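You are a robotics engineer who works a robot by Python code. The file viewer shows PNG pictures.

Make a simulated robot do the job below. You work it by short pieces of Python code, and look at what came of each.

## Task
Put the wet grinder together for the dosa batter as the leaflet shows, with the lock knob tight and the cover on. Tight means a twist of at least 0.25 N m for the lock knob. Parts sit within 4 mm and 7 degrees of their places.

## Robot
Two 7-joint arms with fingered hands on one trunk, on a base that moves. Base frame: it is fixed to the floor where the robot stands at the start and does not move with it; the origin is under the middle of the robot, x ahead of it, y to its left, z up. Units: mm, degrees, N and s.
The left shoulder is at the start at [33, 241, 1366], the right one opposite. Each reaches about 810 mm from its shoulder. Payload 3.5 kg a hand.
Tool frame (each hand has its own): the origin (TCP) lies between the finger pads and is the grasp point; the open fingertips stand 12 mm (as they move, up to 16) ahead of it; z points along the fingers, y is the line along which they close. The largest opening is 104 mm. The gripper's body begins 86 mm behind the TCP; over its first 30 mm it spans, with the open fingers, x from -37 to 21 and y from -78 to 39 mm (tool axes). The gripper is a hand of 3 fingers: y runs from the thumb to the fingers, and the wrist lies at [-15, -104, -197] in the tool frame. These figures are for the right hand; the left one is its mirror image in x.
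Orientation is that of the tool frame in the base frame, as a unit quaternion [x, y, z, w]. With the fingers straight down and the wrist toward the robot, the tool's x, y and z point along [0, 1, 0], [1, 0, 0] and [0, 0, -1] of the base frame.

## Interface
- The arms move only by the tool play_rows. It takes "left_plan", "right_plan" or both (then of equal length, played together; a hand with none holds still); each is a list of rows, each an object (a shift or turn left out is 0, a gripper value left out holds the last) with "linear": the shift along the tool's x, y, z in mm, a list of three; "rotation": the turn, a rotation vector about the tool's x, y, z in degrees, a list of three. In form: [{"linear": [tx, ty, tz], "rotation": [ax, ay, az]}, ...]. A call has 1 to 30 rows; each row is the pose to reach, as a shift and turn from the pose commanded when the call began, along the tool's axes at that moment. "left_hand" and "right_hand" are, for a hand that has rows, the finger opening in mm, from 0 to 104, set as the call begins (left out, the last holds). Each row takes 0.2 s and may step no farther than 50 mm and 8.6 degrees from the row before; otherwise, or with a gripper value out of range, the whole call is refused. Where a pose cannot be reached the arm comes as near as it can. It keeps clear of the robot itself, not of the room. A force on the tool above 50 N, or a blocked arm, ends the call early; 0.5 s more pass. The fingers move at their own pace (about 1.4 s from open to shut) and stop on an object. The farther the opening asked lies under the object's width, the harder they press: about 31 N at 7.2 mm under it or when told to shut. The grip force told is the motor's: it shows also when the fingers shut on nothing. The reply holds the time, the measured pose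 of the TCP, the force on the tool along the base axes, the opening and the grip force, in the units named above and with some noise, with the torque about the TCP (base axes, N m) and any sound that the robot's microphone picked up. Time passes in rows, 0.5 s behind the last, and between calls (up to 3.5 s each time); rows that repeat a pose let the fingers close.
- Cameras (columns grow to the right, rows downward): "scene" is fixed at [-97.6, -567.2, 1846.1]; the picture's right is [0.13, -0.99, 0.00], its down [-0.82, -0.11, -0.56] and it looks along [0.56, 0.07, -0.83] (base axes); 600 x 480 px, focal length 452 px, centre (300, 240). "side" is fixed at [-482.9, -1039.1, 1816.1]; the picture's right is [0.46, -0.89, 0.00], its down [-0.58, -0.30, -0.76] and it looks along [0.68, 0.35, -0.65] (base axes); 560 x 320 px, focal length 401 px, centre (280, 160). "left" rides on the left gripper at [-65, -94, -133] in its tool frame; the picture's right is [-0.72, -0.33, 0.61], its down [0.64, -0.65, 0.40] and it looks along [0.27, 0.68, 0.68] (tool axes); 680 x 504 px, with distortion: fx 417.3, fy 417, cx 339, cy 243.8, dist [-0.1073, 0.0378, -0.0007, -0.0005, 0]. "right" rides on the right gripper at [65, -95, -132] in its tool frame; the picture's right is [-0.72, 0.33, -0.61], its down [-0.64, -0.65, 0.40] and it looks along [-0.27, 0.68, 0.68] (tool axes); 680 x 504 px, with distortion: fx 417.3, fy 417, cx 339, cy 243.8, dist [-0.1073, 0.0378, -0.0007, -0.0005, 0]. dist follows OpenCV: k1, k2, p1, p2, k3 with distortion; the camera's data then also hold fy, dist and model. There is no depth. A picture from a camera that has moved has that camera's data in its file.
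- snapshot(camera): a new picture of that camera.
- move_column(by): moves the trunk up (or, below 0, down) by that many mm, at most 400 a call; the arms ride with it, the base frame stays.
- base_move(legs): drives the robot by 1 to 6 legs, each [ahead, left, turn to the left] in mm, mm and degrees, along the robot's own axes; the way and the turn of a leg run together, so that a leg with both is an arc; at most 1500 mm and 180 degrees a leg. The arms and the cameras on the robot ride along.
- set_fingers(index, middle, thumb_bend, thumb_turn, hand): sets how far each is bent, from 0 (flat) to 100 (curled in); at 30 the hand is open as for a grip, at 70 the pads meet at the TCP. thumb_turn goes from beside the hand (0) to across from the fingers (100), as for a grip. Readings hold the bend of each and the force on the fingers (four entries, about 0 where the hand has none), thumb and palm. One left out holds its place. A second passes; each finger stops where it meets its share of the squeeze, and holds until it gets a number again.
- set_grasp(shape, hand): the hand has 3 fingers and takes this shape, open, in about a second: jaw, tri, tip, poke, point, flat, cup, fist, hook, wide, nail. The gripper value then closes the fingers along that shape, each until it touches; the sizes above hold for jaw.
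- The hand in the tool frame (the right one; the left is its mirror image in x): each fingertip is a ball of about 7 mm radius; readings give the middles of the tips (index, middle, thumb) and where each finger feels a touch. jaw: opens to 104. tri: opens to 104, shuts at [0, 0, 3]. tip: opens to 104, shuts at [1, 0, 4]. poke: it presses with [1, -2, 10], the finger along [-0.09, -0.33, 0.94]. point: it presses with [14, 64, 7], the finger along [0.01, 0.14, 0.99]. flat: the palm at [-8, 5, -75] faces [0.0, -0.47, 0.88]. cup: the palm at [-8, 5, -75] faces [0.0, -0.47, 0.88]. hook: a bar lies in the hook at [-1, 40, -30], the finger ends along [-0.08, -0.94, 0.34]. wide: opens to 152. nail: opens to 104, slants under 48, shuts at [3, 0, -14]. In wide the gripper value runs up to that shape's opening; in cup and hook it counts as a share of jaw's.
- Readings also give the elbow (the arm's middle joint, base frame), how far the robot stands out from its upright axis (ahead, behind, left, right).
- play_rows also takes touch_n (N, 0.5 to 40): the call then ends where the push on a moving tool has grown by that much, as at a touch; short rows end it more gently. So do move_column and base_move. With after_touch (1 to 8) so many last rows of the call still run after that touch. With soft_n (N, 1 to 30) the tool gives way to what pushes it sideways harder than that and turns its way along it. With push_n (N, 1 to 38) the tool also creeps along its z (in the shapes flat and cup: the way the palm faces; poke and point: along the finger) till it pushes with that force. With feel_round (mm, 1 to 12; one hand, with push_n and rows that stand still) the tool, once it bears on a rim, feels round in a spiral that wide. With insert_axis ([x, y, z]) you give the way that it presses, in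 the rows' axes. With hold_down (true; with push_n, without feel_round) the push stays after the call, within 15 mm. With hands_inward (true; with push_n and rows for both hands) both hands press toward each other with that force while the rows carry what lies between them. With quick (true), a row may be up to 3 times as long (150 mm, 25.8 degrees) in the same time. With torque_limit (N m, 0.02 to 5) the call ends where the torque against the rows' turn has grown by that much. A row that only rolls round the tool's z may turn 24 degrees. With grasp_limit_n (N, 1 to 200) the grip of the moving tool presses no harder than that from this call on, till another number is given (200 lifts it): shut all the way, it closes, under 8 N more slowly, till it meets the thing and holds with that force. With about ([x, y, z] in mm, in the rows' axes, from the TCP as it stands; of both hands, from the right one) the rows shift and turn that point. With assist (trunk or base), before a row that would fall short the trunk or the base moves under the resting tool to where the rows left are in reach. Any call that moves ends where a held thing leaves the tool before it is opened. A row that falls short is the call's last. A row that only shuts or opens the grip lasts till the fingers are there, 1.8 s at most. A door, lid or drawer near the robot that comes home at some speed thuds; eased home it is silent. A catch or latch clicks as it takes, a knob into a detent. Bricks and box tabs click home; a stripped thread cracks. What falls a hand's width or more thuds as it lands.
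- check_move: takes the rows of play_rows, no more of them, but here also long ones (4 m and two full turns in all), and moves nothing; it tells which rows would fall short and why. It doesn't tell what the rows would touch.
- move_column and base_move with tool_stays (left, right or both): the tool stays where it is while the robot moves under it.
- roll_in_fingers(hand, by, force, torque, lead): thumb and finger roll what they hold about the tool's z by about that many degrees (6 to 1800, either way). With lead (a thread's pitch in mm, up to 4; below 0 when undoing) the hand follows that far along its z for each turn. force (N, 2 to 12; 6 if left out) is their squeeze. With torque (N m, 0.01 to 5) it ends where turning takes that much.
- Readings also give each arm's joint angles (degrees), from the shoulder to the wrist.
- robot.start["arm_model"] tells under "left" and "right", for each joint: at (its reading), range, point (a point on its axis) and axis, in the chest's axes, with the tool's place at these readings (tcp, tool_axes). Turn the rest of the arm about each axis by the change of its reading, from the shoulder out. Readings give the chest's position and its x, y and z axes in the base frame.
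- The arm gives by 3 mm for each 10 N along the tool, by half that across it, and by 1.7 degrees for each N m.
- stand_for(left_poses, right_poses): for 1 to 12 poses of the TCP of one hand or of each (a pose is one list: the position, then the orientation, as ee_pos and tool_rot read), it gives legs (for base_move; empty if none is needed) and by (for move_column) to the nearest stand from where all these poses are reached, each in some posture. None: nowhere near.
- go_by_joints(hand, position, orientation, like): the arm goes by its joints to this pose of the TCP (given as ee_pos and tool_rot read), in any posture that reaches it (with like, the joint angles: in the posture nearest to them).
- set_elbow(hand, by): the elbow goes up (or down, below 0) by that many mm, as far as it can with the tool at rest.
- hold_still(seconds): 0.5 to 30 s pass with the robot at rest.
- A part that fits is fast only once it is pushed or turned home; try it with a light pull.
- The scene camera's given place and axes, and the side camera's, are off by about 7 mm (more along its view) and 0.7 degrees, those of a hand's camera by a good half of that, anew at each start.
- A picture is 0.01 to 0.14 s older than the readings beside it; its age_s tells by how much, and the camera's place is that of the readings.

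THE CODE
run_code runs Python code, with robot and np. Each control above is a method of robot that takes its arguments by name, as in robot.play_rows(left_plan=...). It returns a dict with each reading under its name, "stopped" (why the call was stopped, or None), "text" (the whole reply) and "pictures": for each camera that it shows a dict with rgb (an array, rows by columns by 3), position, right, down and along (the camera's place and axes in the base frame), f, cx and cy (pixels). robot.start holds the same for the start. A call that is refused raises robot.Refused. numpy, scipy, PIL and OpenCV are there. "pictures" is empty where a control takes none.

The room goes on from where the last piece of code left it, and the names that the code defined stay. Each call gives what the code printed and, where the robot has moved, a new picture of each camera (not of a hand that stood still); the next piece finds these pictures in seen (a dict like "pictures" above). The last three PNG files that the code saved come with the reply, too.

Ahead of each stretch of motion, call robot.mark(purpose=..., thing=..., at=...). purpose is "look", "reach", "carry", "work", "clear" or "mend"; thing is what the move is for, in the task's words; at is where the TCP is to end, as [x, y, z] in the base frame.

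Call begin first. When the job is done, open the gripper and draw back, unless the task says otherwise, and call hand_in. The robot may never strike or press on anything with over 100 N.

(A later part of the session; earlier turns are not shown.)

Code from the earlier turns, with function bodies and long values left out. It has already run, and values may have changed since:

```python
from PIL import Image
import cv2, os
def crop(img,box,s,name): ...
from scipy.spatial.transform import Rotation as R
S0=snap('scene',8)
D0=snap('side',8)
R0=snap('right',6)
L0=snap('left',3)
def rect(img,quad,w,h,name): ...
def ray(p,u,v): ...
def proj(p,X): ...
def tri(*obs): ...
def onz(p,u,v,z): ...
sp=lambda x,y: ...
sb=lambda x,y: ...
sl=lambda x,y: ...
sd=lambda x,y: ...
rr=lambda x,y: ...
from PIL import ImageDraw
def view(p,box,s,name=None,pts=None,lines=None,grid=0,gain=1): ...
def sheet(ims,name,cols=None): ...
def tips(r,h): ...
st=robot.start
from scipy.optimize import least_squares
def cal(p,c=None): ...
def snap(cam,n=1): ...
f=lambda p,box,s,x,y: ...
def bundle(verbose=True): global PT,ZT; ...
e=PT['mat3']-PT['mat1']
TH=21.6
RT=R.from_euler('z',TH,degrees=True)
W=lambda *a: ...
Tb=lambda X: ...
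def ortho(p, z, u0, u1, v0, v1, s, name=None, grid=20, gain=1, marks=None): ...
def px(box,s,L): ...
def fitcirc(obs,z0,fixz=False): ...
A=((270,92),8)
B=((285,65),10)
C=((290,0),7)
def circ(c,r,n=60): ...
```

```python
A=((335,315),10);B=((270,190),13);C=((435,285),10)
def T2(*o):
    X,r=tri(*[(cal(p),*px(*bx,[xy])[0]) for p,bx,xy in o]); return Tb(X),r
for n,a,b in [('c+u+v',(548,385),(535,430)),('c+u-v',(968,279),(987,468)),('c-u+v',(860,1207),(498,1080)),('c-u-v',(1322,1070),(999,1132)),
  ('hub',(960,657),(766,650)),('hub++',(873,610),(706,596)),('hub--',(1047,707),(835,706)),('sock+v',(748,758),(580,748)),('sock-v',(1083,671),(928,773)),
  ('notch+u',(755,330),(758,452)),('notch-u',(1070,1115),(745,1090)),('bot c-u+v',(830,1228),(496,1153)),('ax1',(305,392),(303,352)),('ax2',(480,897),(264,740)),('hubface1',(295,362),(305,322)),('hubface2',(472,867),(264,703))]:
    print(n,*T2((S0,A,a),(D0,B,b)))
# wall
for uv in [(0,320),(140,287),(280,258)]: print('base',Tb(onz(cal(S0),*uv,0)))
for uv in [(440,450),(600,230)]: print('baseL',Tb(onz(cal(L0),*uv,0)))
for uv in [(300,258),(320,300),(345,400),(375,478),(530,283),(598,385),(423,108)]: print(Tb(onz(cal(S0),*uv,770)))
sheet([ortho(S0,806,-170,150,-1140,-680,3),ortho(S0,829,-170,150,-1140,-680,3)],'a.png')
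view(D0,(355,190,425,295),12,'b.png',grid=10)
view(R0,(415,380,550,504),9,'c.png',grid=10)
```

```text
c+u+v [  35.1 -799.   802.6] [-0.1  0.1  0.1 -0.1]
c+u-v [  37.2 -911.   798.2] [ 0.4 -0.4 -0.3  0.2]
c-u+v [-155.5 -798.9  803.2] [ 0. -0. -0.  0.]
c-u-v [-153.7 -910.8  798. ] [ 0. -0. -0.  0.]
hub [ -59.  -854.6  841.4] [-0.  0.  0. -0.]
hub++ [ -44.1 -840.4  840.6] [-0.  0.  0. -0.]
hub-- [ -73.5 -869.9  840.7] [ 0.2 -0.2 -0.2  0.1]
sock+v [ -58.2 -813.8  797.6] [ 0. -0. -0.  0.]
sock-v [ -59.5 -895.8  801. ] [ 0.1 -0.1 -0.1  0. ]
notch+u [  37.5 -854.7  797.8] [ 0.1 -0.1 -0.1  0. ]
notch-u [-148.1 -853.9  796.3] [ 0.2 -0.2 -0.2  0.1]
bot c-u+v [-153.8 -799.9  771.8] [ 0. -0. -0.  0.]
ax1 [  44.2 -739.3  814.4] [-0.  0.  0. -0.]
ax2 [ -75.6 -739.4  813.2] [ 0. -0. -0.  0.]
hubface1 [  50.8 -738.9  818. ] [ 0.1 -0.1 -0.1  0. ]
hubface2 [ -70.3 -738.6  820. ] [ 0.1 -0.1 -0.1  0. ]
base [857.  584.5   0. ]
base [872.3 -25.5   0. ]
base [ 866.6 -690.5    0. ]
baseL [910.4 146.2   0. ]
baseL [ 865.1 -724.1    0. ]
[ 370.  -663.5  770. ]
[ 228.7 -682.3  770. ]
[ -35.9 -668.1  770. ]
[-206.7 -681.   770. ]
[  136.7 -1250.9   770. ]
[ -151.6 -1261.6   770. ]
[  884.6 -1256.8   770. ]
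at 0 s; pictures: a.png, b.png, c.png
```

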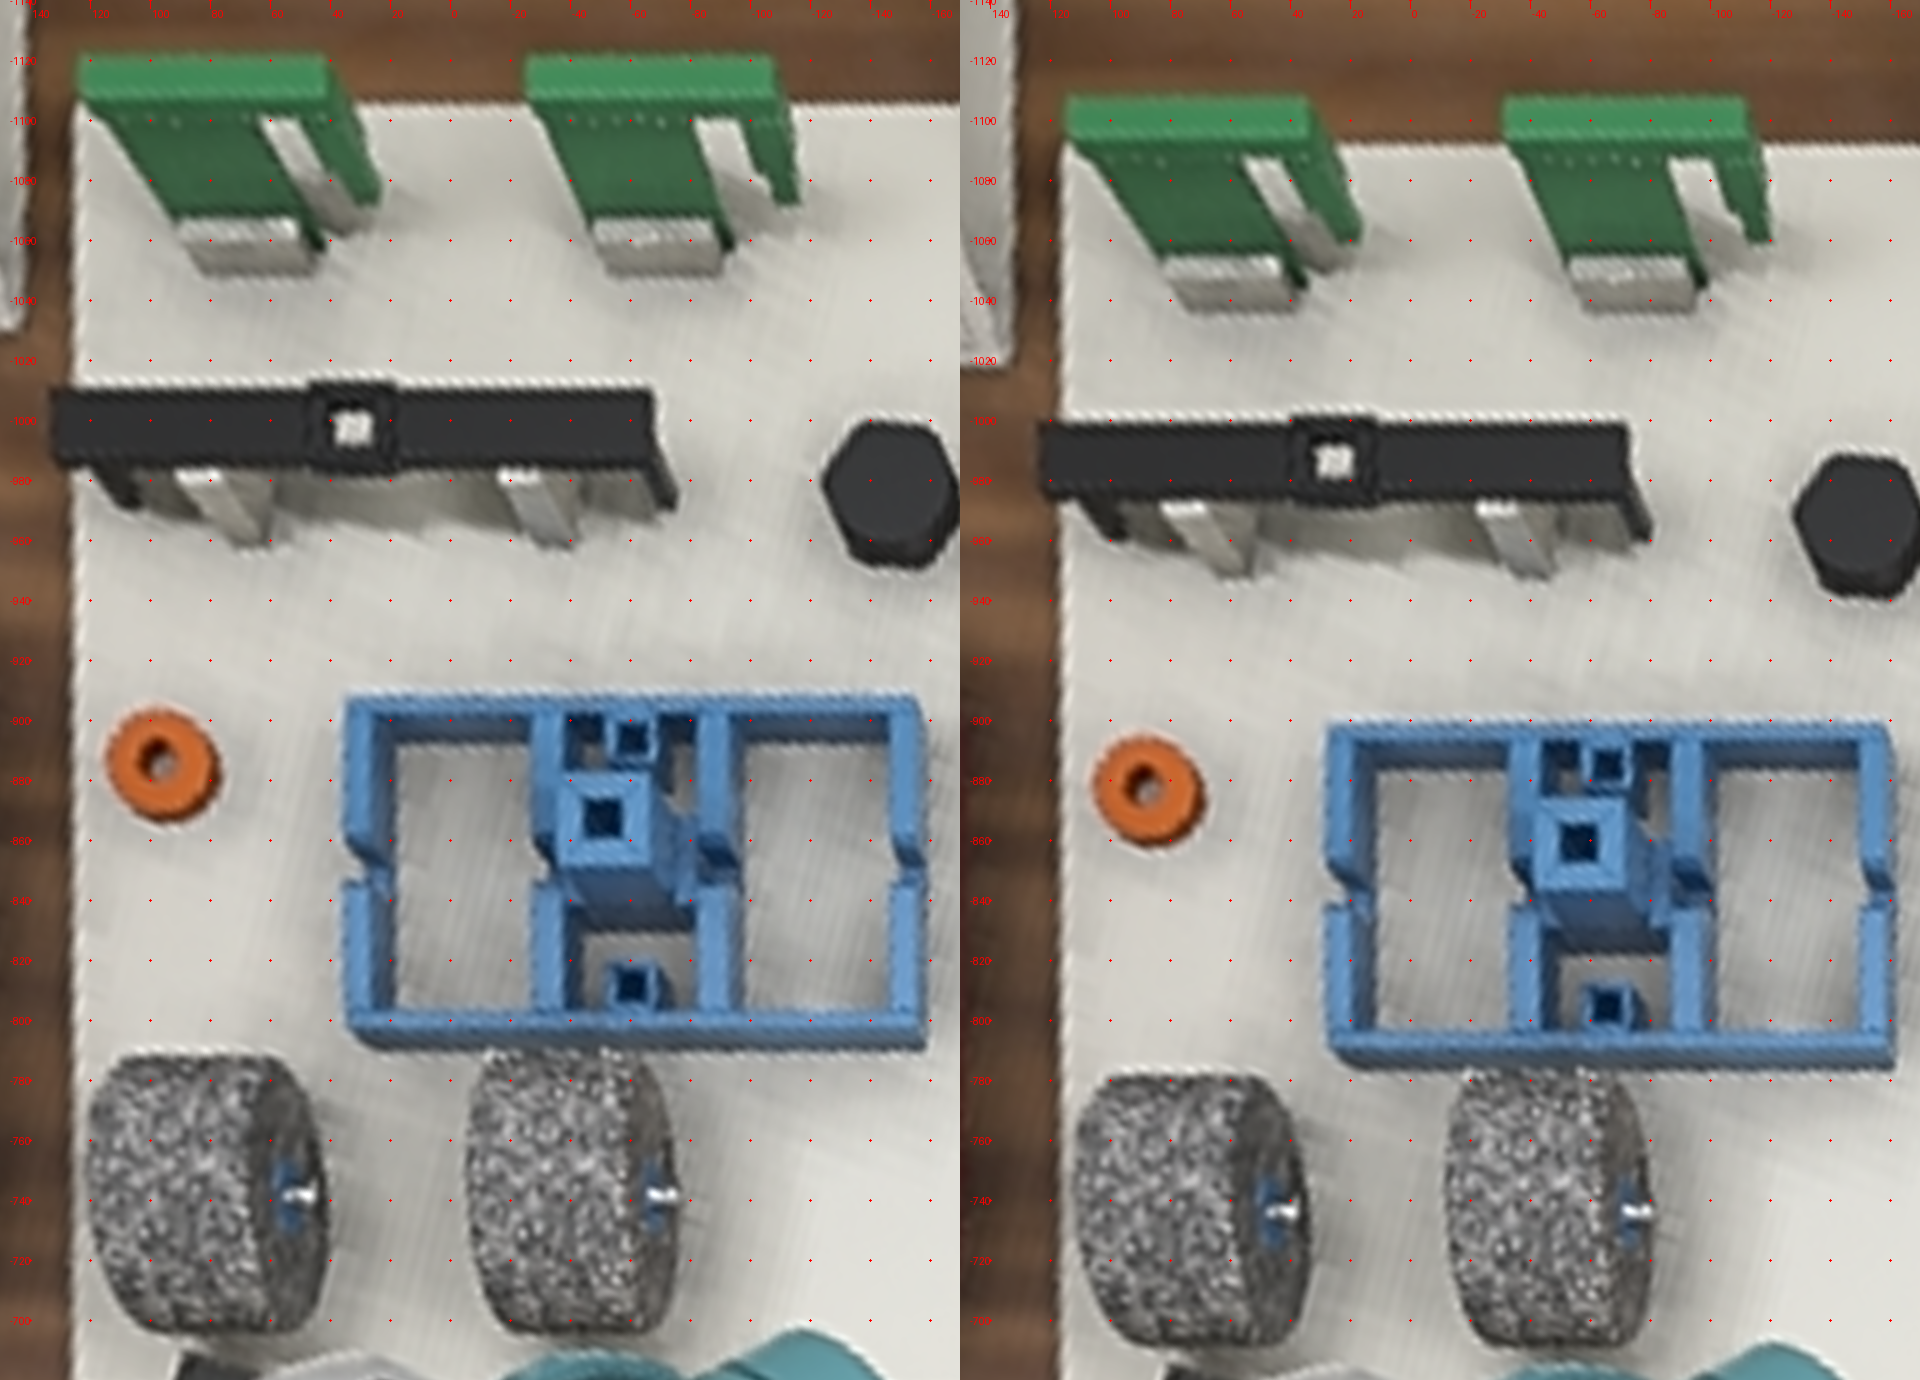

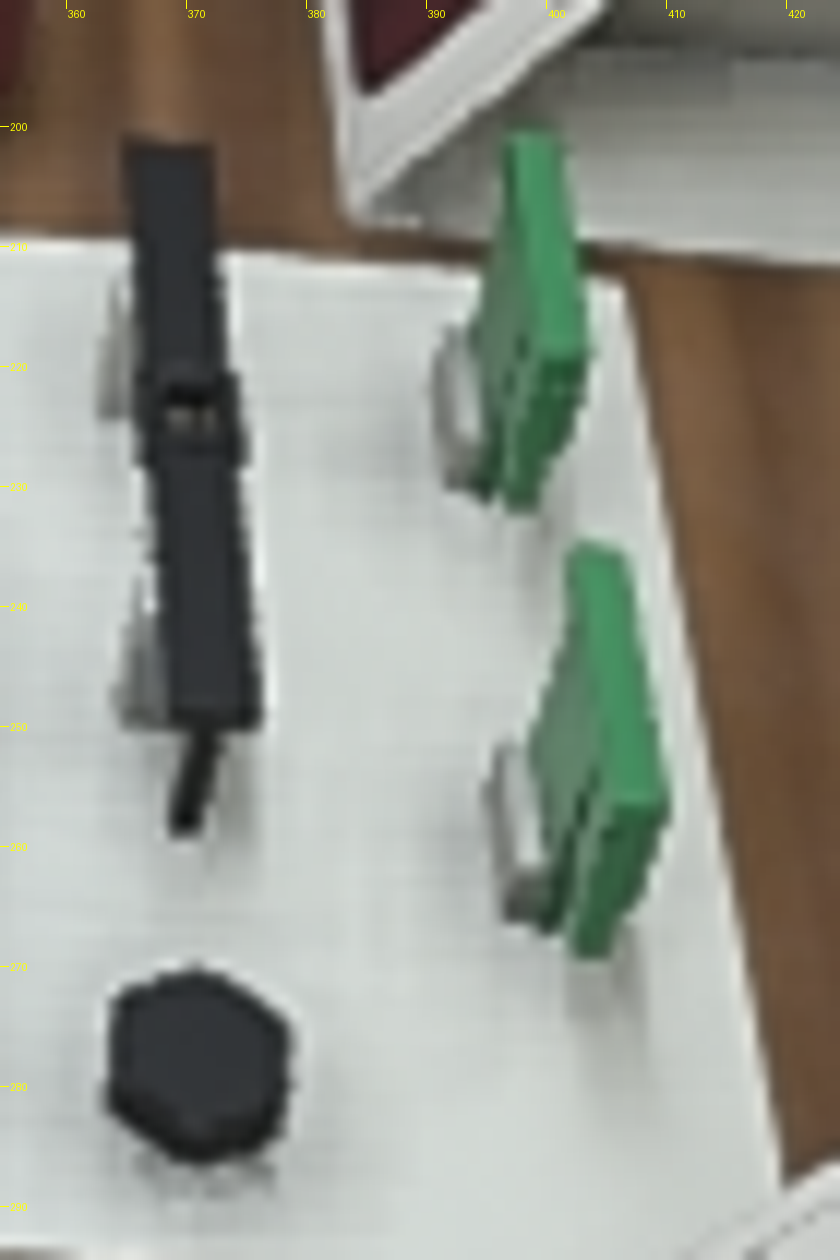

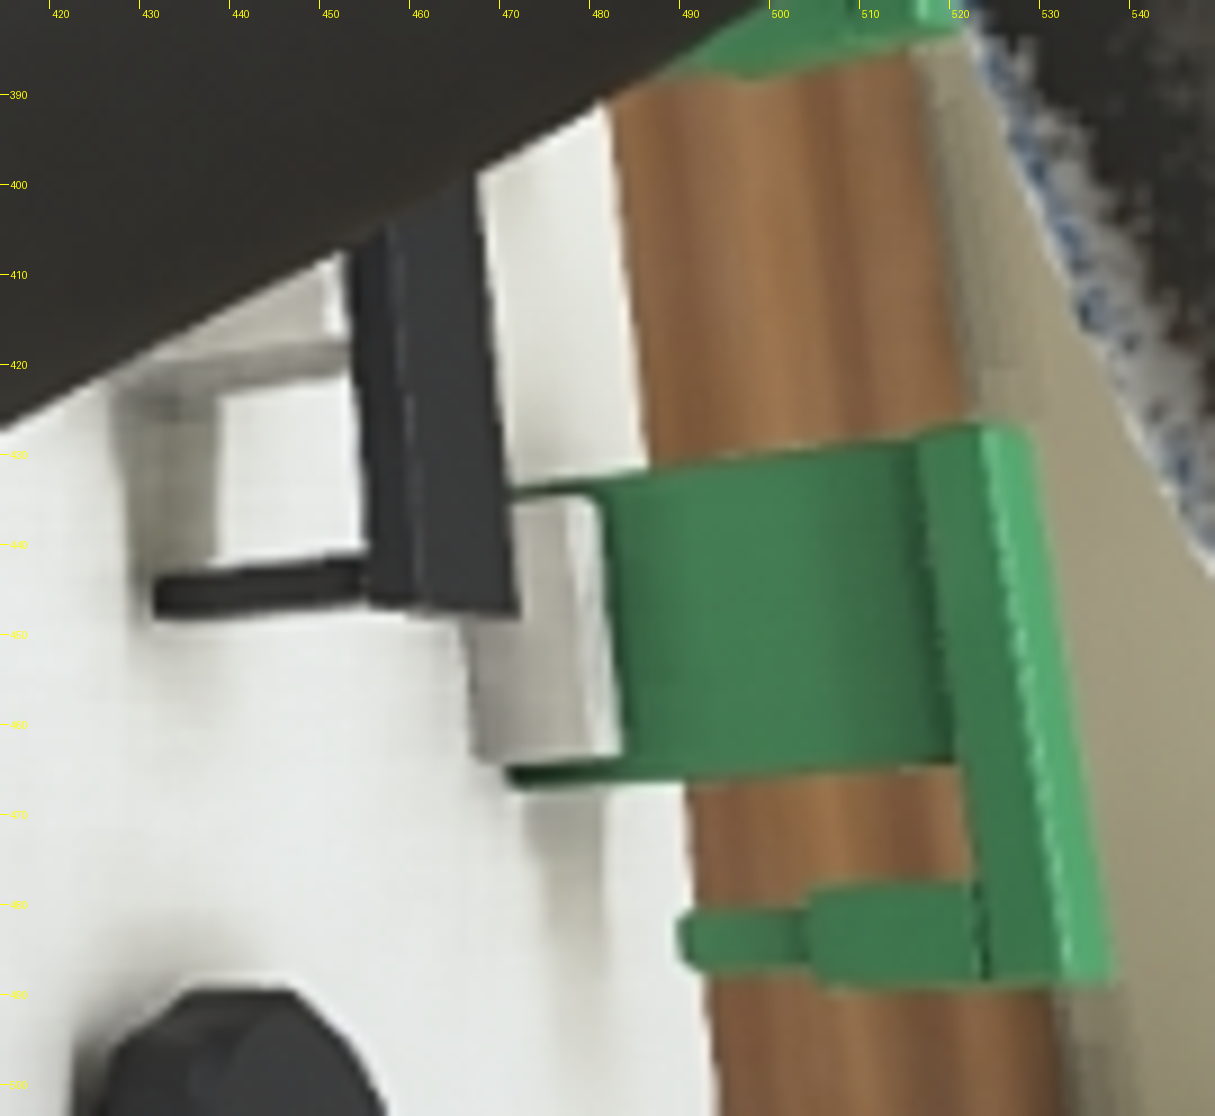

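```python
AM=st['arm_model']
def fk(h,q):
    m=AM[h]; Rm=np.eye(3); t=np.zeros(3); P=[];Ax=[]
    for i in range(7):
        a=np.array(m['axis'][i]); a=a/np.linalg.norm(a); p=np.array(m['point'][i])
        P.append(Rm@p+t); Ax.append(Rm@a)
        th=np.radians(q[i]-m['at'][i]); K=np.array([[0,-a[2],a[1]],[a[2],0,-a[0]],[-a[1],a[0],0]]); Ri=np.eye(3)+np.sin(th)*K+(1-np.cos(th))*K@K
        t=t+Rm@(p-Ri@p); Rm=Rm@Ri
    return Rm@np.array(m['tcp'])+t, Rm@np.array(m['tool_axes']).T, np.array(P), np.array(Ax)
def down(psi,tx=0,ty=0):
    # tool z down, tool y at angle psi in the table frame; tx, ty: lean about the tool's x and y
    a=np.radians(psi+TH); y=np.array([np.cos(a),np.sin(a),0]); z=np.array([0,0,-1.]); 
    return R.from_matrix(np.c_[np.cross(y,z),y,z])*R.from_rotvec([tx,ty,0],degrees=True)
def chest(u,v,hd,z=1366,fw=15,pitch=-2):
    Rc=R.from_euler('z',hd+TH,degrees=True); return W(u,v,z)+Rc.apply([fw,0,0]), (Rc*R.from_euler('y',pitch,degrees=True)).as_matrix()
def chest_of(r): return np.array(r['chest position']), np.array(r['chest axes']).T
def ik(h,ch,pos,rot,q0,it=60,w=0.02):
    cp,cR=ch; p=cR.T@(pos-cp); Rt=cR.T@rot.as_matrix(); rg=np.array(AM[h]['range']); q=np.array(q0,float)
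    mid=rg.mean(1); half=(rg[:,1]-rg[:,0])/2
    for k in range(it):
        x,Rm,P,Ax=fk(h,q); e=np.r_[p-x,200*R.from_matrix(Rt@Rm.T).as_rotvec()]
        J=np.r_[np.cross(Ax,x-P).T,200*Ax.T]
        Ji=J.T@np.linalg.inv(J@J.T+100*np.eye(6))
        g=-((q-mid)/half)**5*w*10
        dq=Ji@e+(np.eye(7)-Ji@J)@g*(k<it-8)
        dq*=min(1,.3/np.abs(dq).max()); q=np.clip(q+np.degrees(dq),rg[:,0],rg[:,1])
    x,Rm,P,Ax=fk(h,q); e=np.r_[p-x,200*R.from_matrix(Rt@Rm.T).as_rotvec()]
    return q,np.linalg.norm(e),np.min(np.minimum(q-rg[:,0],rg[:,1]-q)),Tb(P@cR.T+cp)
for h in ('left','right'):
    x,Rm,P,Ax=fk(h,AM[h]['at']); print(np.linalg.norm(P[3]-P[1]),np.linalg.norm(P[5]-P[3]),np.linalg.norm(P[6]-P[5]),(P[5]-x)@Rm,(P[6]-x)@Rm,Ax[6]@Rm*100)
pose=lambda p,r:[float(a) for a in W(p)]+[float(a) for a in r.as_quat()]
def sf(**k):
    r=robot.stand_for(**k); print({a:b for a,b in r.items() if a not in('pictures',)}); return r
r=sf(right_poses=[pose((80,-1090,850),down(-90)),pose((441,-829,1030),down(-90))])
r=sf(left_poses=[pose((733,-1101,830),down(-90)),pose((441,-829,1080),down(-90))])
r=sf(left_poses=[pose((732,-698,890),down(-90)),pose((441,-709,1145),down(-90))],right_poses=[pose((732,-938,890),down(90)),pose((441,-949,1145),down(90))])
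```

```text
302.9825242485117 279.85533762999773 55.03635162326803 [  15.1 -104.5 -197.3] [  15.   -71.4 -153.3] [ -0.  -60.2 -79.9]
302.9731011162542 279.8700770000251 55.03635162326805 [ -15.1 -104.4 -197.3] [ -15.1  -71.3 -153.3] [ 0.  60.2 79.9]
{'stopped': None, 'text': 'legs: [[150.0, -300.0, 0.0]]\nby: -100.0', 'legs': [[150.0, -300.0, 0.0]], 'by': -100.0}
{'stopped': None, 'text': 'legs: [[675.0, -300.0, 0.0], [0.0, 0.0, -60.0]]\nby: -200.0', 'legs': [[675.0, -300.0, 0.0], [0.0, 0.0, -60.0]], 'by': -200.0}
{'stopped': None, 'text': 'legs: [[375.0, -375.0, 0.0], [0.0, 0.0, 15.0]]\nby: -300.0', 'legs': [[375.0, -375.0, 0.0], [0.0, 0.0, 15.0]], 'by': -300.0}
at 0 s; pictures: scene, side
```

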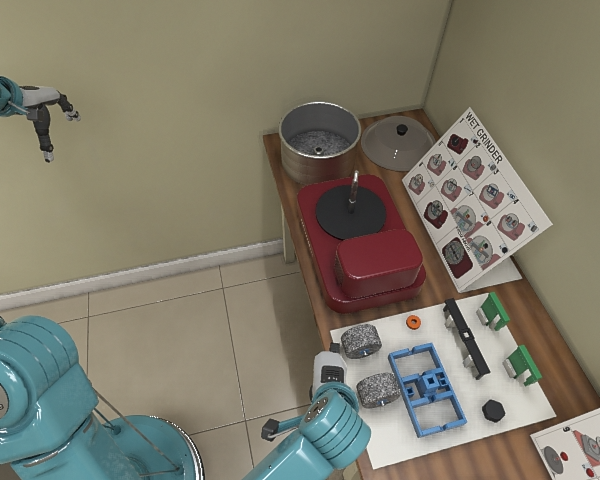

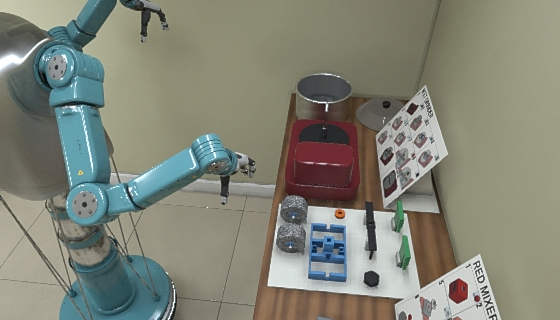

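```python
def bc(r,z,c=(0,0)):
    a=np.linspace(0,2*np.pi,50); return np.c_[c[0]+r*np.cos(a),c[1]+r*np.sin(a),np.full(50,z)]
L=[bc(240,0),bc(240,200),bc(150,770),bc(150,1000),bc(150,1200),[[0,0,0],[0,0,1500]]]
view(cal(D0),(0,0,290,320),4,'a.png',lines=L)
view(cal(S0),(0,280,380,480),3.5,'b.png',lines=L)
import inspect
print([a for a in dir(robot) if not a.startswith('_')])
r=robot.check_move(right_plan=[{'linear':[0,300,400],'rotation':[0,0,0]}]); print(r['text'])
```

```text
['Refused', 'start']
right hand would fall short: row 1 (row 1: the arm is stretched; short by 133.0 mm and 0.0 degrees; the last pose is in reach with the trunk moved by -200.0 mm; with assist the robot looks for a place from which the rows are in reach)
right fingertips at the last pose, as now bent (base frame): [[502.0, -571.0, 654.0], [503.0, -588.0, 653.0], [385.0, -577.0, 655.0]]
at 0 s; pictures: scene, side, a.png, b.png
```

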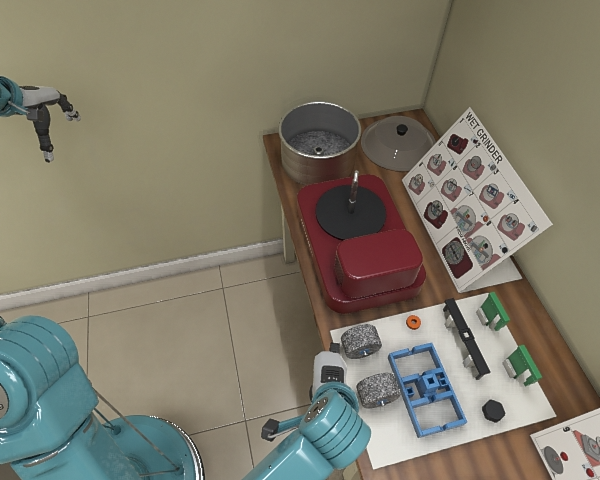

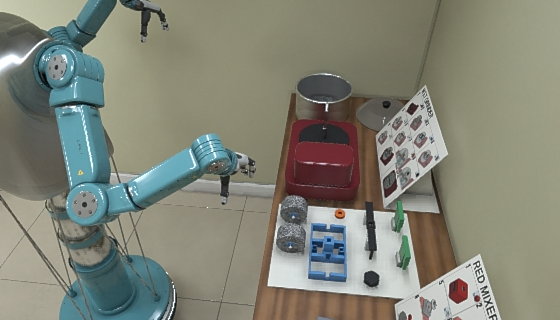

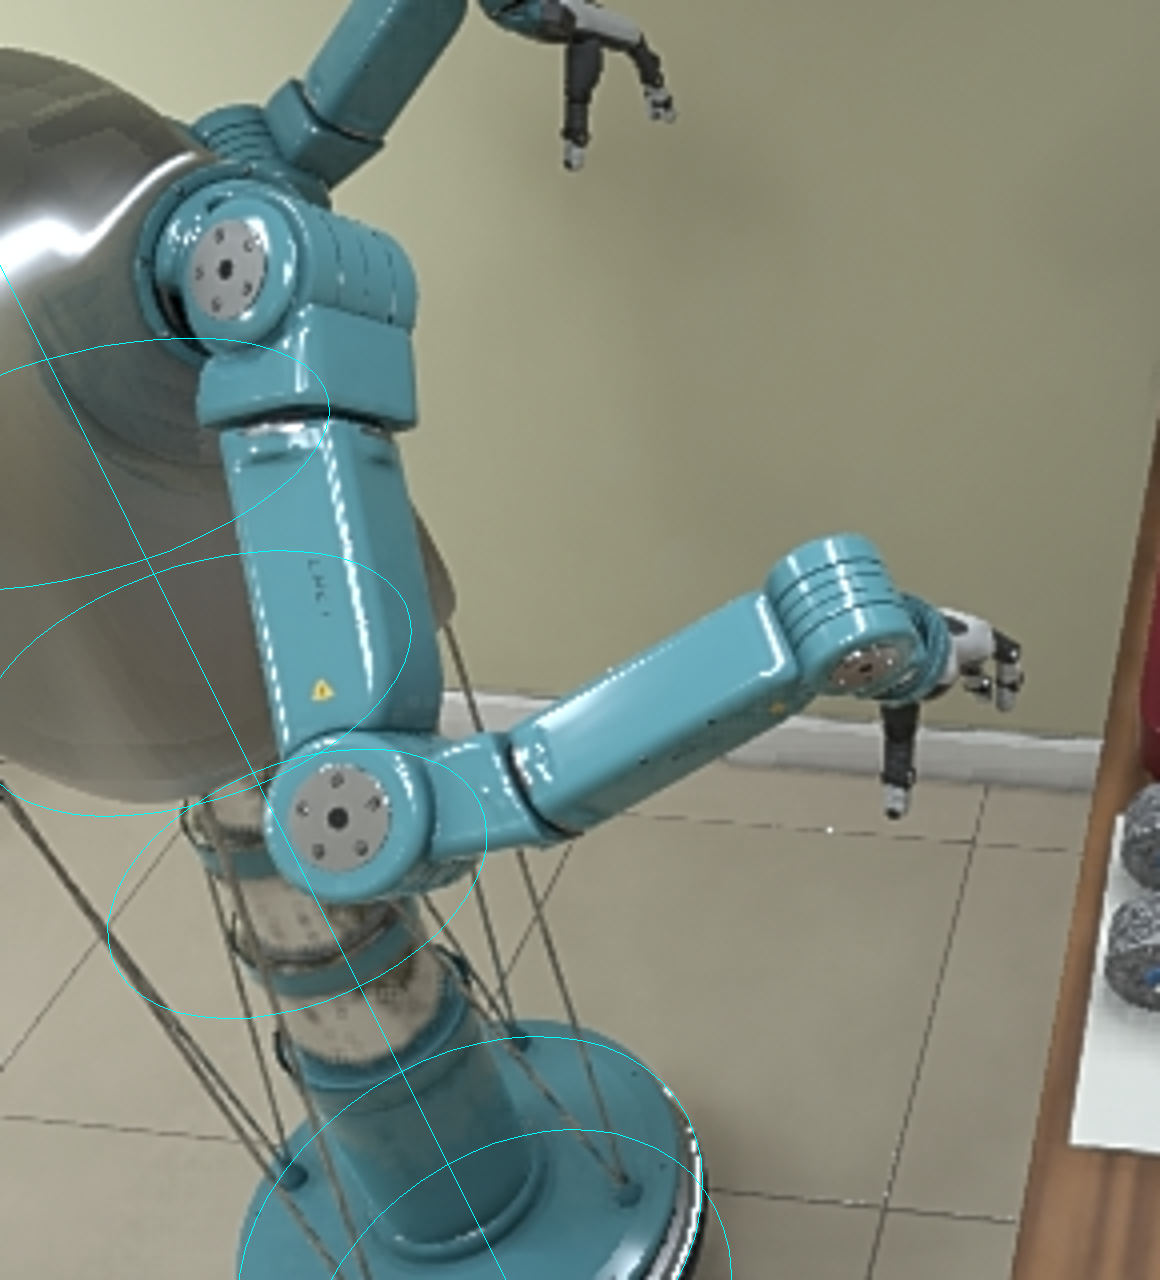

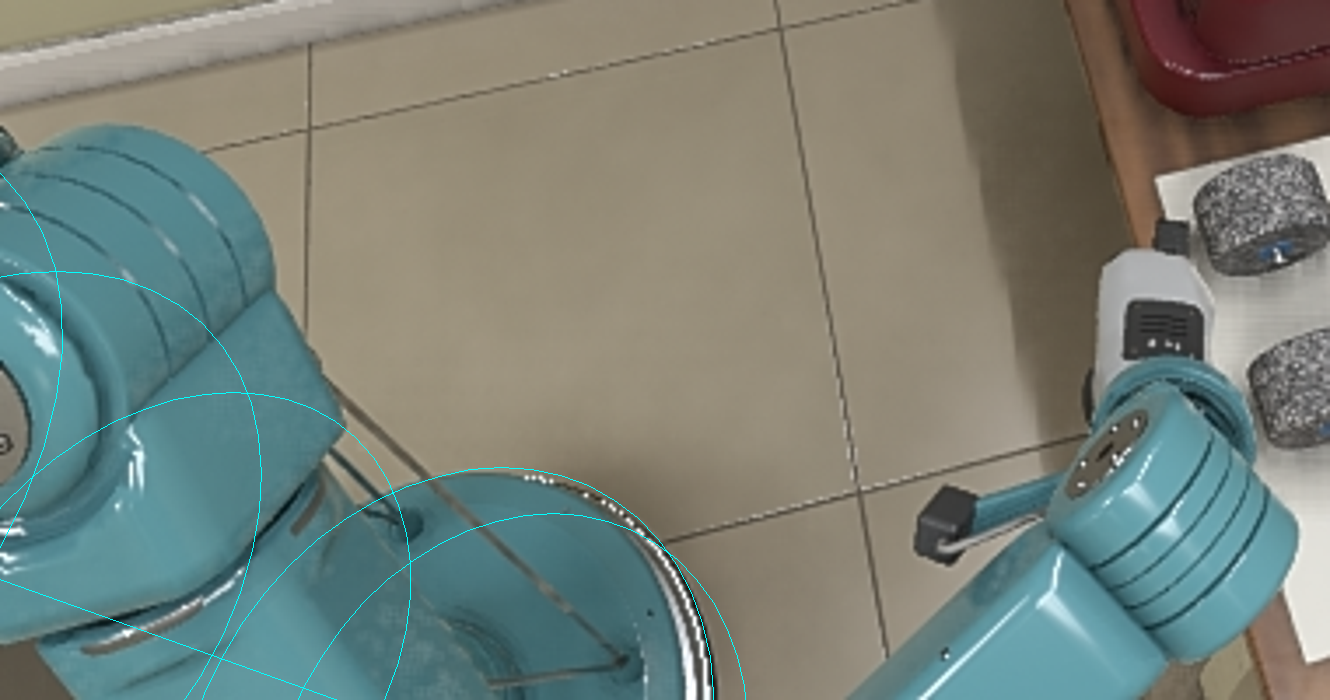

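```python
import time, itertools
DR=np.array([732,-818.]); SH=np.array([441,-829.])
Q0={'left':[30,20,-20,80,0,-70,0],'right':[30,20,20,80,0,-70,0]}
def rimpose(c,g,z,tin):
    d=np.array([np.cos(np.radians(g)),np.sin(np.radians(g))]); p=c+119*d
    return W(p[0],p[1],z),down(g if tin else g+180)
def evalseq(h,ch,poses,base,q=None):
    q=Q0[h] if q is None else q; out=[]
    for k,(p,r) in enumerate(poses):
        q,e,m,P=ik(h,ch,p,r,q,it=40 if k==0 else 22)
        seg=np.linspace(P[3],P[5],6); cl=np.min(np.hypot(seg[:,0]-base[0],seg[:,1]-base[1]))
        out.append((e,m,max(P[3,0],P[5,0]),cl,q[3]))
        if e>3: break
    o=np.array(out); return o[:,0].max(),o[:,1].min(),o[:,2].max(),o[:,3].min(),o[:,4].min()
t=time.time(); res=[]
for u0,hd in itertools.product([400,460,520],[-90,-70,-50]):
    ch=chest(u0,-415,hd)
    for g,(tl,tr) in [(80,(0,1)),(65,(0,1)),(-70,(1,0)),(-50,(1,0)),(-30,(1,0)),(80,(0,0))]:
        o=[]
        for h,gg,ti in (('left',g,tl),('right',g+180,tr)):
            o.append(evalseq(h,ch,[rimpose(c,gg,z,ti) for c,z in ((DR,888),(DR,1140),(SH,1140),(SH,964))],(u0,-415)))
        o=np.array(o)
        if o[:,0].max()<3: print(u0,hd,g,tl,tr,o[0],o[1])
print(time.time()-t)
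```

```text
460 -50 65 0 1 [  0.   16.6 902.2 229.7  83.8] [  2.9   0.  712.2 225.8  49.9]
520 -70 80 0 1 [  0.    0.7 958.5 192.7 100.7] [  0.    0.9 714.7 272.1  23.4]
520 -50 65 0 1 [  0.    6.4 944.2 205.1  89.8] [  0.    0.1 712.2 219.1  70.6]
4.696765899658203
at 0 s; pictures: none, as the robot has not moved
```

```python
def bestik(h,ch,p,r,n=6,seed=0):
    rng=np.random.default_rng(seed); rg=np.array(AM[h]['range']); out=[]
    for k in range(n):
        q0=np.array(Q0[h],float)+(0 if k==0 else rng.normal(0,1,7)*[30,30,50,20,60,20,60])
        q,e,m,P=ik(h,ch,p,r,np.clip(q0,rg[:,0],rg[:,1]),it=40); out.append((e>2,-m,e,q,P))
    out.sort(key=lambda a:(a[0],a[2] if a[0] else a[1])); return out[0]
for u0,hd,z,g,tl,tr in [(460,-50,1366,70,0,1),(480,-90,1366,-70,1,0),(480,-90,1366,-45,1,0),(440,-70,1366,-60,1,0),(460,-90,1366,80,0,1)]:
    ch=chest(u0,-415,hd,z); print('--',u0,hd,z,g,tl,tr)
    for h,gg,ti in (('left',g,tl),('right',g+180,tr)):
        q=Q0[h]
        for c,zz in ((DR,888),(DR,1140),(SH,1140),(SH,964)):
            q,e,m,P=ik(h,ch,*rimpose(c,gg,zz,ti),q); print(h,round(e),round(m),q.round(),P[3].round(),P[5].round())
```

```text
-- 460 -50 1366 70 0 1
left 0 42 [ 20.  19. -44.  88.  43. -57. -24.] [ 811. -334. 1104.] [ 823. -613. 1085.]
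left 0 29 [ 60.  35. -62. 115.  66. -72.  11.] [ 936. -371. 1255.] [ 823. -613. 1337.]
left 0 15 [ 81.  -8. -92. 114.  50. -75.  65.] [ 803. -555. 1330.] [ 532. -624. 1337.]
left 0 20 [ 39.  -3. -91. 100.  18. -70.  41.] [ 760. -464. 1139.] [ 532. -624. 1161.]
right 0 17 [ 35.  -6. -32.  49. -23. -84.  92.] [ 461. -718. 1142.] [ 713. -826. 1085.]
right 0 1 [  43.  -18.  -11.   82.  -45. -114.   56.] [ 515. -702. 1183.] [ 713. -827. 1337.]
right 0 6 [  25.  -16.   24.  136.  -49. -109.    1.] [ 455. -668. 1117.] [ 422. -838. 1337.]
right 0 24 [ -7.   3.  10. 120. -24. -91.  45.] [ 284. -614. 1065.] [ 422. -838. 1161.]
-- 480 -90 1366 -70 1 0
left 0 41 [ 13.  18. -16.  84.  -1. -63.  38.] [ 805. -552. 1094.] [ 751. -826. 1085.]
left 0 20 [ 49.  48. -44. 110.  36. -95.  60.] [ 930. -632. 1244.] [ 751. -826. 1337.]
left 0 23 [ 86.   6. -94.  85.  52. -92.  99.] [ 726. -753. 1356.] [ 460. -837. 1337.]
left 0 25 [ 57.   2. -85.  69.  22. -82.  93.] [ 704. -710. 1213.] [ 460. -837. 1161.]
right 0 3 [ 20. -20. -80.  66. -15. -72.  65.] [ 369. -555. 1114.] [ 641. -613. 1085.]
right 0 0 [ 85. -23. -94.  95.  50. -93.  98.] [ 382. -717. 1351.] [ 641. -613. 1337.]
right 41 0 [ 89.  36. -99. 144.  46. -88.  96.] [  84. -710. 1364.] [ 356. -652. 1334.]
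right 0 12 [ 35.  39. -86. 132.   4. -81.  71.] [  71. -602. 1165.] [ 350. -624. 1161.]
-- 480 -90 1366 -45 1 0
left 0 36 [ 10.  13.  -9.  86. -15. -74.  56.] [ 786. -540. 1085.] [ 753. -818. 1085.]
left 0 8 [  32.   -8.   13.  113.  -36. -107.   13.] [ 683. -639. 1133.] [ 753. -818. 1337.]
left 10 0 [  37.  -23.  -25.   87.  -42. -115.   54.] [ 591. -642. 1171.] [ 466. -831. 1334.]
left 0 15 [  32.   -8.  -46.   72.  -19. -100.   85.] [ 659. -632. 1132.] [ 462. -829. 1161.]
right 0 17 [ 21.  -6. -72.  80.   2. -60.  31.] [ 301. -575. 1098.] [ 563. -671. 1085.]
right 0 18 [ 78.  -5. -88. 107.  47. -80.  67.] [ 294. -744. 1315.] [ 563. -671. 1337.]
right 0 0 [ 71.  58. -79. 144.  57. -67.  44.] [  -1. -627. 1317.] [ 272. -682. 1337.]
right 0 17 [ 35.  53. -77. 127.  27. -53.  35.] [  16. -579. 1208.] [ 272. -682. 1161.]
-- 440 -70 1366 -60 1 0
left 0 30 [ 35.   7. -37.  54.   1. -55.  44.] [ 763. -549. 1141.] [ 752. -823. 1085.]
left 0 26 [ 61.  23. -54.  86.  31. -89.  54.] [ 860. -579. 1253.] [ 752. -823. 1337.]
left 0 10 [ 84. -13. -91.  66.  49. -89.  90.] [ 686. -668. 1345.] [ 461. -834. 1337.]
left 0 4 [ 56. -19. -84.  47.  19. -74.  85.] [ 642. -629. 1222.] [ 461. -834. 1161.]
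right 0 15 [ 19.  -8. -68.  79. -15. -75.  62.] [ 328. -617. 1095.] [ 607. -632. 1085.]
right 0 18 [ 82.  -5. -91. 106.  48. -97.  98.] [ 377. -791. 1336.] [ 607. -632. 1337.]
right 147 0 [ 80.  61. -94. 144.  42. -94.  93.] [  48. -774. 1341.] [ 325. -738. 1319.]
right 0 4 [ 22.  54. -80. 140.  -3. -80.  76.] [  42. -690. 1187.] [ 316. -643. 1161.]
-- 460 -90 1366 80 0 1
left 0 22 [-35.  34.  -3. 122.  18. -48.  13.] [ 866. -338. 1139.] [ 786. -601. 1085.]
left 89 0 [-31.  60.  30. 144.  54. -83.  37.] [ 969. -404. 1233.] [ 835. -636. 1316.]
left 0 6 [  99.   10. -105.  138.   55.  -92.  121.] [ 726. -748. 1418.] [ 495. -611. 1337.]
left 0 19 [ 41.  19. -95. 122.   5. -96.  88.] [ 772. -650. 1151.] [ 495. -612. 1161.]
right 307 0 [ 42. -23. -32.  19. -38. -64.  78.] [ 352. -657. 1189.] [ 490. -862. 1058.]
right 287 0 [ 81. -23. -81.  16.  39. -79.  76.] [ 363. -715. 1341.] [ 516. -949. 1321.]
right 0 30 [ 86.  17. -92.  93.  50. -85.  89.] [ 160. -747. 1353.] [ 424. -841. 1337.]
right 0 35 [ 56.  12. -83.  78.  22. -76.  83.] [ 183. -706. 1209.] [ 424. -841. 1161.]
at 0 s; pictures: none, as the robot has not moved
```

```python
for u0,hd,g in itertools.product([400,440,480],[-85,-72],[-60,-45]):
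    ch=chest(u0,-415,hd); o=[]
    for h,gg,ti in (('left',g,1),('right',g+180,0)):
        o.append(evalseq(h,ch,[rimpose(c,gg,z,ti) for c,z in ((DR,1000),(DR,888),(DR-[60,0],1000),(DR-[120,0],1140))],(u0,-415)))
    print(u0,hd,g,o[0][0]<3 and o[1][0]<3,np.array(o[0]),np.array(o[1]))
print()
for u0,hd,g in itertools.product([230,280,330],[-85,-72],[-60,-45]):
    ch=chest(u0,-415,hd); o=[]
    for h,gg,ti in (('left',g,1),('right',g+180,0)):
        o.append(evalseq(h,ch,[rimpose(c,gg,z,ti) for c,z in ((SH,1140),(SH,964))],(u0,-415)))
    print(u0,hd,g,o[0][0]<3 and o[1][0]<3,np.array(o[0]),np.array(o[1]))
```

```text
400 -85 -60 False [  0.    4.2 753.6 364.5  74.5] [ 22.8   0.  599.2 213.8  72.8]
400 -85 -45 True [  0.    1.6 752.9 327.1  76.1] [  0.    5.8 563.4 219.6  61.4]
400 -72 -60 False [  0.   13.  752.3 359.   54.6] [  9.1   0.  607.2 215.6  64.4]
400 -72 -45 True [  0.    5.2 752.9 351.   56.9] [  0.    9.2 563.4 240.5  74.6]
440 -85 -60 True [  0.    2.6 774.4 349.2  77.2] [  0.    2.2 607.2 191.3  66. ]
440 -85 -45 True [  0.    1.4 752.9 302.7  78.7] [  0.   12.3 563.4 221.5  73.7]
440 -72 -60 False [  0.   11.3 773.  348.1  58.1] [ 66.6   0.  607.3 204.9  77.2]
440 -72 -45 True [  0.    3.1 761.4 339.7  60.3] [  0.    5.4 563.4 232.4  85.1]
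480 -85 -60 False [  0.    1.6 794.8 334.9  78.7] [  9.5   0.  607.3 185.4  77.9]
480 -85 -45 True [  0.    0.8 773.2 284.7  80.2] [  0.   10.9 563.4 220.3  83.7]
480 -72 -60 False [  0.   10.1 799.5 338.   60.1] [ 21.3   0.  607.3 144.5  87.6]
480 -72 -45 True [  0.    1.3 786.3 328.2  62.2] [  0.    0.2 563.4 224.8  94. ]

230 -85 -60 True [  0.    6.5 516.2 323.8  89. ] [  0.    0.4 316.3 216.8  99.3]
230 -85 -45 True [  0.    6.3 477.8 286.   90.5] [  0.   13.1 272.4 262.7 103.3]
230 -72 -60 False [  0.   14.3 550.1 351.2  71.7] [  9.    0.  316.2 177.2 122.9]
230 -72 -45 True [  0.    7.7 520.8 323.5  73.6] [  0.    0.6 272.4 262.3 113.2]
280 -85 -60 False [  0.    5.2 544.1 308.   87.7] [ 16.1   0.  316.2 211.8 124. ]
280 -85 -45 True [  0.    4.5 513.  275.3  89.2] [  0.   11.2 272.4 266.7 111.9]
280 -72 -60 False [  0.   12.4 580.8 341.9  70.4] [  5.9   0.  316.2 142.2 133.5]
280 -72 -45 True [  0.    5.1 554.5 313.2  72.4] [  0.1   0.  272.4 266.7 121.5]
330 -85 -60 False [  0.    4.  576.8 299.7  84.7] [ 23.8   0.  316.  191.  133.5]
330 -85 -45 True [  0.    2.5 548.5 267.7  86.2] [  0.    9.5 272.4 272.8 119. ]
330 -72 -60 False [  0.   11.3 612.2 333.5  67.1] [  8.1   0.  315.7 126.7 143.2]
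330 -72 -45 False [  0.    3.  588.5 306.4  69.1] [  9.1   0.  275.9 278.1 144. ]
at 0 s; pictures: none, as the robot has not moved
```

```python
for u0,v0,hd,z0,g in itertools.product([420,470],[-370,-410],[-82,-72],[1366,1440],[-48]):
    ch=chest(u0,v0,hd,z0); o=[]
    for h,gg,ti in (('left',g,1),('right',g+180,0)):
        o.append(evalseq(h,ch,[rimpose(c,gg,z,ti) for c,z in ((DR,1000),(DR,888),(DR-[30,0],1000),(DR-[70,0],1138),(DR-[70,0],964))],(u0,v0)))
    print(u0,v0,hd,z0,g,o[0][0]<3 and o[1][0]<3,np.array(o[0]),np.array(o[1]))
```

```text
420 -370 -82 1366 -48 True [  0.    9.2 752.9 354.1  57.5] [  0.   10.2 571.3 247.5  62.2]
420 -370 -82 1440 -48 True [  0.   19.4 752.9 346.6  25.3] [  0.    1.7 571.3 213.9  35.9]
420 -370 -72 1366 -48 True [  0.   16.4 756.5 359.2  32.9] [  0.   13.8 571.3 262.1  73.4]
420 -370 -72 1440 -48 False [ 30.5  17.2 757.2 348.   19.2] [  0.   13.4 571.3 242.   53.1]
420 -410 -82 1366 -48 True [  0.    4.1 752.9 331.2  71.9] [  0.   10.2 571.3 224.4  69. ]
420 -410 -82 1440 -48 True [  0.   14.6 752.9 332.4  51.1] [  0.    4.9 571.3 201.   46.9]
420 -410 -72 1366 -48 True [  0.    9.5 759.1 349.   56.2] [  0.    6.7 571.3 234.2  78.3]
420 -410 -72 1440 -48 True [  0.   18.9 752.9 339.   20.9] [  0.   14.  571.3 220.3  59.4]
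470 -370 -82 1366 -48 True [  0.    6.6 775.1 340.8  60.5] [  0.   17.5 571.3 249.9  76.5]
470 -370 -82 1440 -48 True [  0.   16.4 771.5 335.7  32.5] [  0.   14.1 571.3 231.4  57.1]
470 -370 -72 1366 -48 True [  0.   13.8 790.7 344.3  38.5] [  0.    8.7 571.3 255.2  85.9]
470 -370 -72 1440 -48 False [ 24.9  17.2 767.6 331.   19.2] [  0.   17.1 571.3 243.1  68.4]
470 -410 -82 1366 -48 True [  0.    2.1 773.9 310.   74.4] [  0.   10.4 571.3 219.5  82.5]
470 -410 -82 1440 -48 True [  0.   11.8 775.5 317.5  54.4] [  0.   15.5 571.3 206.4  64.4]
470 -410 -72 1366 -48 True [  0.    6.5 789.4 334.8  59.4] [  0.    0.6 571.3 222.6  90.5]
470 -410 -72 1440 -48 True [  0.   16.3 783.4 325.7  30.3] [  0.   11.9 571.3 212.2  73.6]
at 0 s; pictures: none, as the robot has not moved
```

```python
last=st
def leg_to(u,v,hd):
    x,y,h=last['robot x, y, heading']; D=W(u,v,0)[:2]-[x,y]; th=hd+TH-h
    a=np.radians(-h-th/2); D=np.array([[np.cos(a),-np.sin(a)],[np.sin(a),np.cos(a)]])@D/np.sinc(th/2/180)
    return [float(D[0]),float(D[1]),float(th)]
def psi_of(q):
    M=(RT.inv()*R.from_quat(q)).as_matrix(); return np.degrees(np.arctan2(M[1,1],M[0,1])), np.degrees(M[:2,2])
def show(r,hands=('left','right')):
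    global last
    last=r
    x,y,h=r['robot x, y, heading']
    print('t',r['clock'],'stopped:',r['stopped'],'| base',Tb([x,y,0])[:2],round(h-TH,1),'chest',Tb(r['chest position']),'pitch',round(np.degrees(np.arcsin(-r['chest axes'][0][2])),1))
    for k in hands:
        ps,tl=psi_of(r[k+'_tool_rot'])
        print(' ',k,Tb(r[k+'_ee_pos']),'psi',round(ps,1),'lean',tl,'F',Tb(r[k+'_wrist_force']),'M',np.round(Tb(r[k+'_wrist_torque']),3).tolist(),'w',r[k+'_gripper_width'],'g',r[k+'_grasp_force'])
        print('     q',np.round(r[k+'_joint angles']),'elbow',Tb(r[k+'_elbow']).round(),'ff',r[k+'_finger forces'])
    known=('left_','right_','clock','trunk','robot x','stands','chest')
    for l in r['text'].split('\n'):
        if not l.startswith(known): print('  >>',l)
lg=leg_to(430,-372,-75); print(lg)
robot.mark(purpose='reach',thing='drum',at=[float(a) for a in W(652,-730,888)])
r=robot.base_move(legs=[lg]); show(r); print(r['text'])
```

```text
[586.9108185861742, 77.30034238677977, -53.4]
t 3.7 stopped: None | base [ 432.2 -374.6] -75.1 chest [ 435.4 -386.7 1366.1] pitch 2.0
  left [ 564.9 -888.9 1223. ] psi -75.0 lean [ 0.1 -0. ] F [ 0.3 -0.1  0.5] M [-0.013, -0.006, -0.02] w 103.4 g 0.0
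     q [  62.   -9.  -36.   87.    6. -110.   39.] elbow [ 681. -619. 1236.] ff [0.0, 0.0, 0.1, 0.0, 0.0, 0.0]
  right [ -86.9 -663.  1056.3] psi -75.0 lean [0. 0.] F [-0.2 -0.1 -0.1] M [0.017, 0.015, 0.0] w 103.6 g 0.0
     q [-38.  24.  75. 113.  75. -86. -40.] elbow [  21. -351. 1159.] ff [0.1, 0.0, 0.0, 0.1, 0.0, 0.1]
  >> cut short: leg 1
clock: 3.7
left_ee_pos: [852.4, -618.5, 1223.0]
left_tool_rot: [0.949, 0.314, 0.001, 0.0]
left_wrist_force: [0.3, 0.0, 0.5]
left_wrist_torque: [-0.01, -0.01, -0.02]
left_gripper_width: 103.4
left_grasp_force: 0.0
left_shape: jaw
left_bend: [30.0, 30.0, 30.0, 97.0]
left_finger forces: [0.0, 0.0, 0.1, 0.0, 0.0, 0.0]
left_fingertips: [[-5.6, 58.4, 2.7], [10.7, 59.3, 3.9], [0.6, -59.5, 1.3]]
left_joint angles: [61.5, -9.2, -35.9, 87.1, 6.4, -110.5, 38.7]
left_elbow: [860.9, -324.7, 1235.7]
right_ee_pos: [163.3, -648.4, 1056.3]
right_tool_rot: [0.949, 0.314, 0.0, 0.0]
right_wrist_force: [-0.1, -0.2, -0.1]
right_wrist_torque: [0.01, 0.02, 0.0]
right_gripper_width: 103.6
right_grasp_force: 0.0
right_shape: jaw
right_bend: [30.0, 30.0, 30.0, 97.0]
right_finger forces: [0.1, 0.0, 0.0, 0.1, 0.0, 0.1]
right_fingertips: [[6.2, 57.2, 2.4], [-11.5, 59.3, 4.0], [-0.4, -59.2, 1.4]]
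right_joint angles: [-37.6, 24.5, 75.0, 112.9, 75.2, -86.3, -40.5]
right_elbow: [149.0, -318.5, 1158.8]
trunk travel left (down, up): [-460.0, 294.0]
robot x, y, heading: [539.8, -189.2, -53.5]
stands out: [607.0, 240.0, 301.0, 642.0]
chest position: [547.2, -199.3, 1366.1]
chest axes: [[0.5961, -0.8022, -0.0353], [0.8027, 0.5964, 0.0002], [0.021, -0.0285, 0.9994]]
cut short: leg 1
at 4 s; pictures: scene, right, left, side
```

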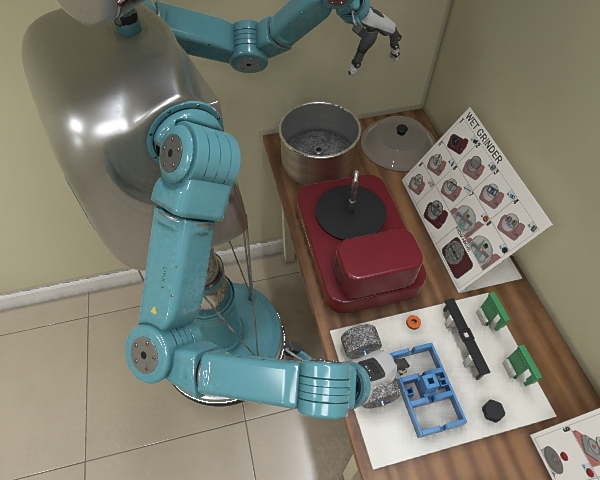

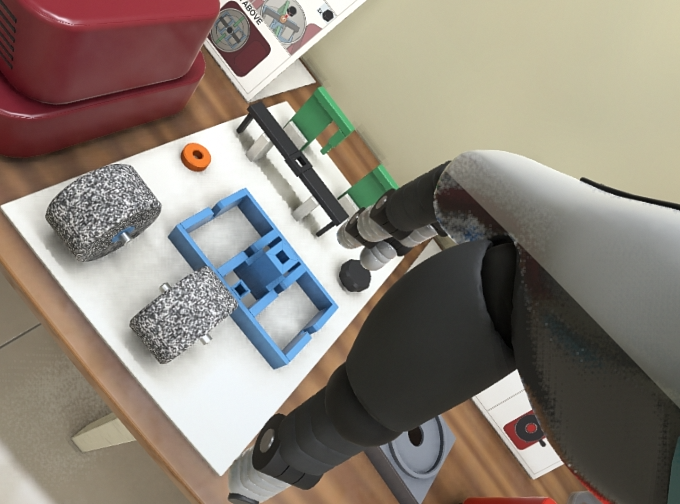

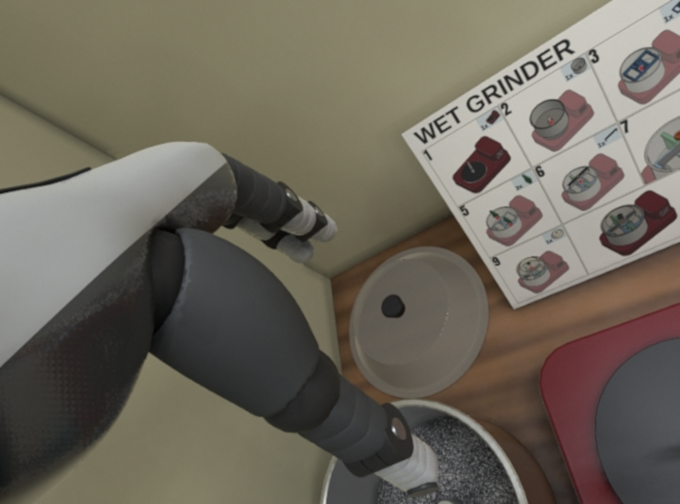

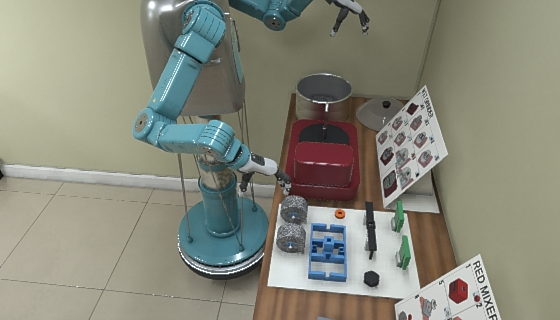

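```python
S1=snap('scene',6); D1=snap('side',6); R1=snap('right',6); L1=snap('left',6); r1=last
view(R1,(0,70,420,490),3.5,'a.png',grid=20,pts=None)
view(L1,(310,0,680,504),3,'b.png',grid=20,gain=1.3)
TP1=np.r_[tips(r1,'left'),tips(r1,'right')]
sheet([view(cal(S1),(340,10,410,85),8,pts=TP1),view(cal(S1),(350,330,420,405),8,pts=TP1),view(cal(D1),(315,0,385,75),8,pts=TP1),view(cal(D1),(230,145,300,220),8,pts=TP1)],'c.png',2)
```

```text
at 4 s; pictures: a.png, b.png, c.png
```

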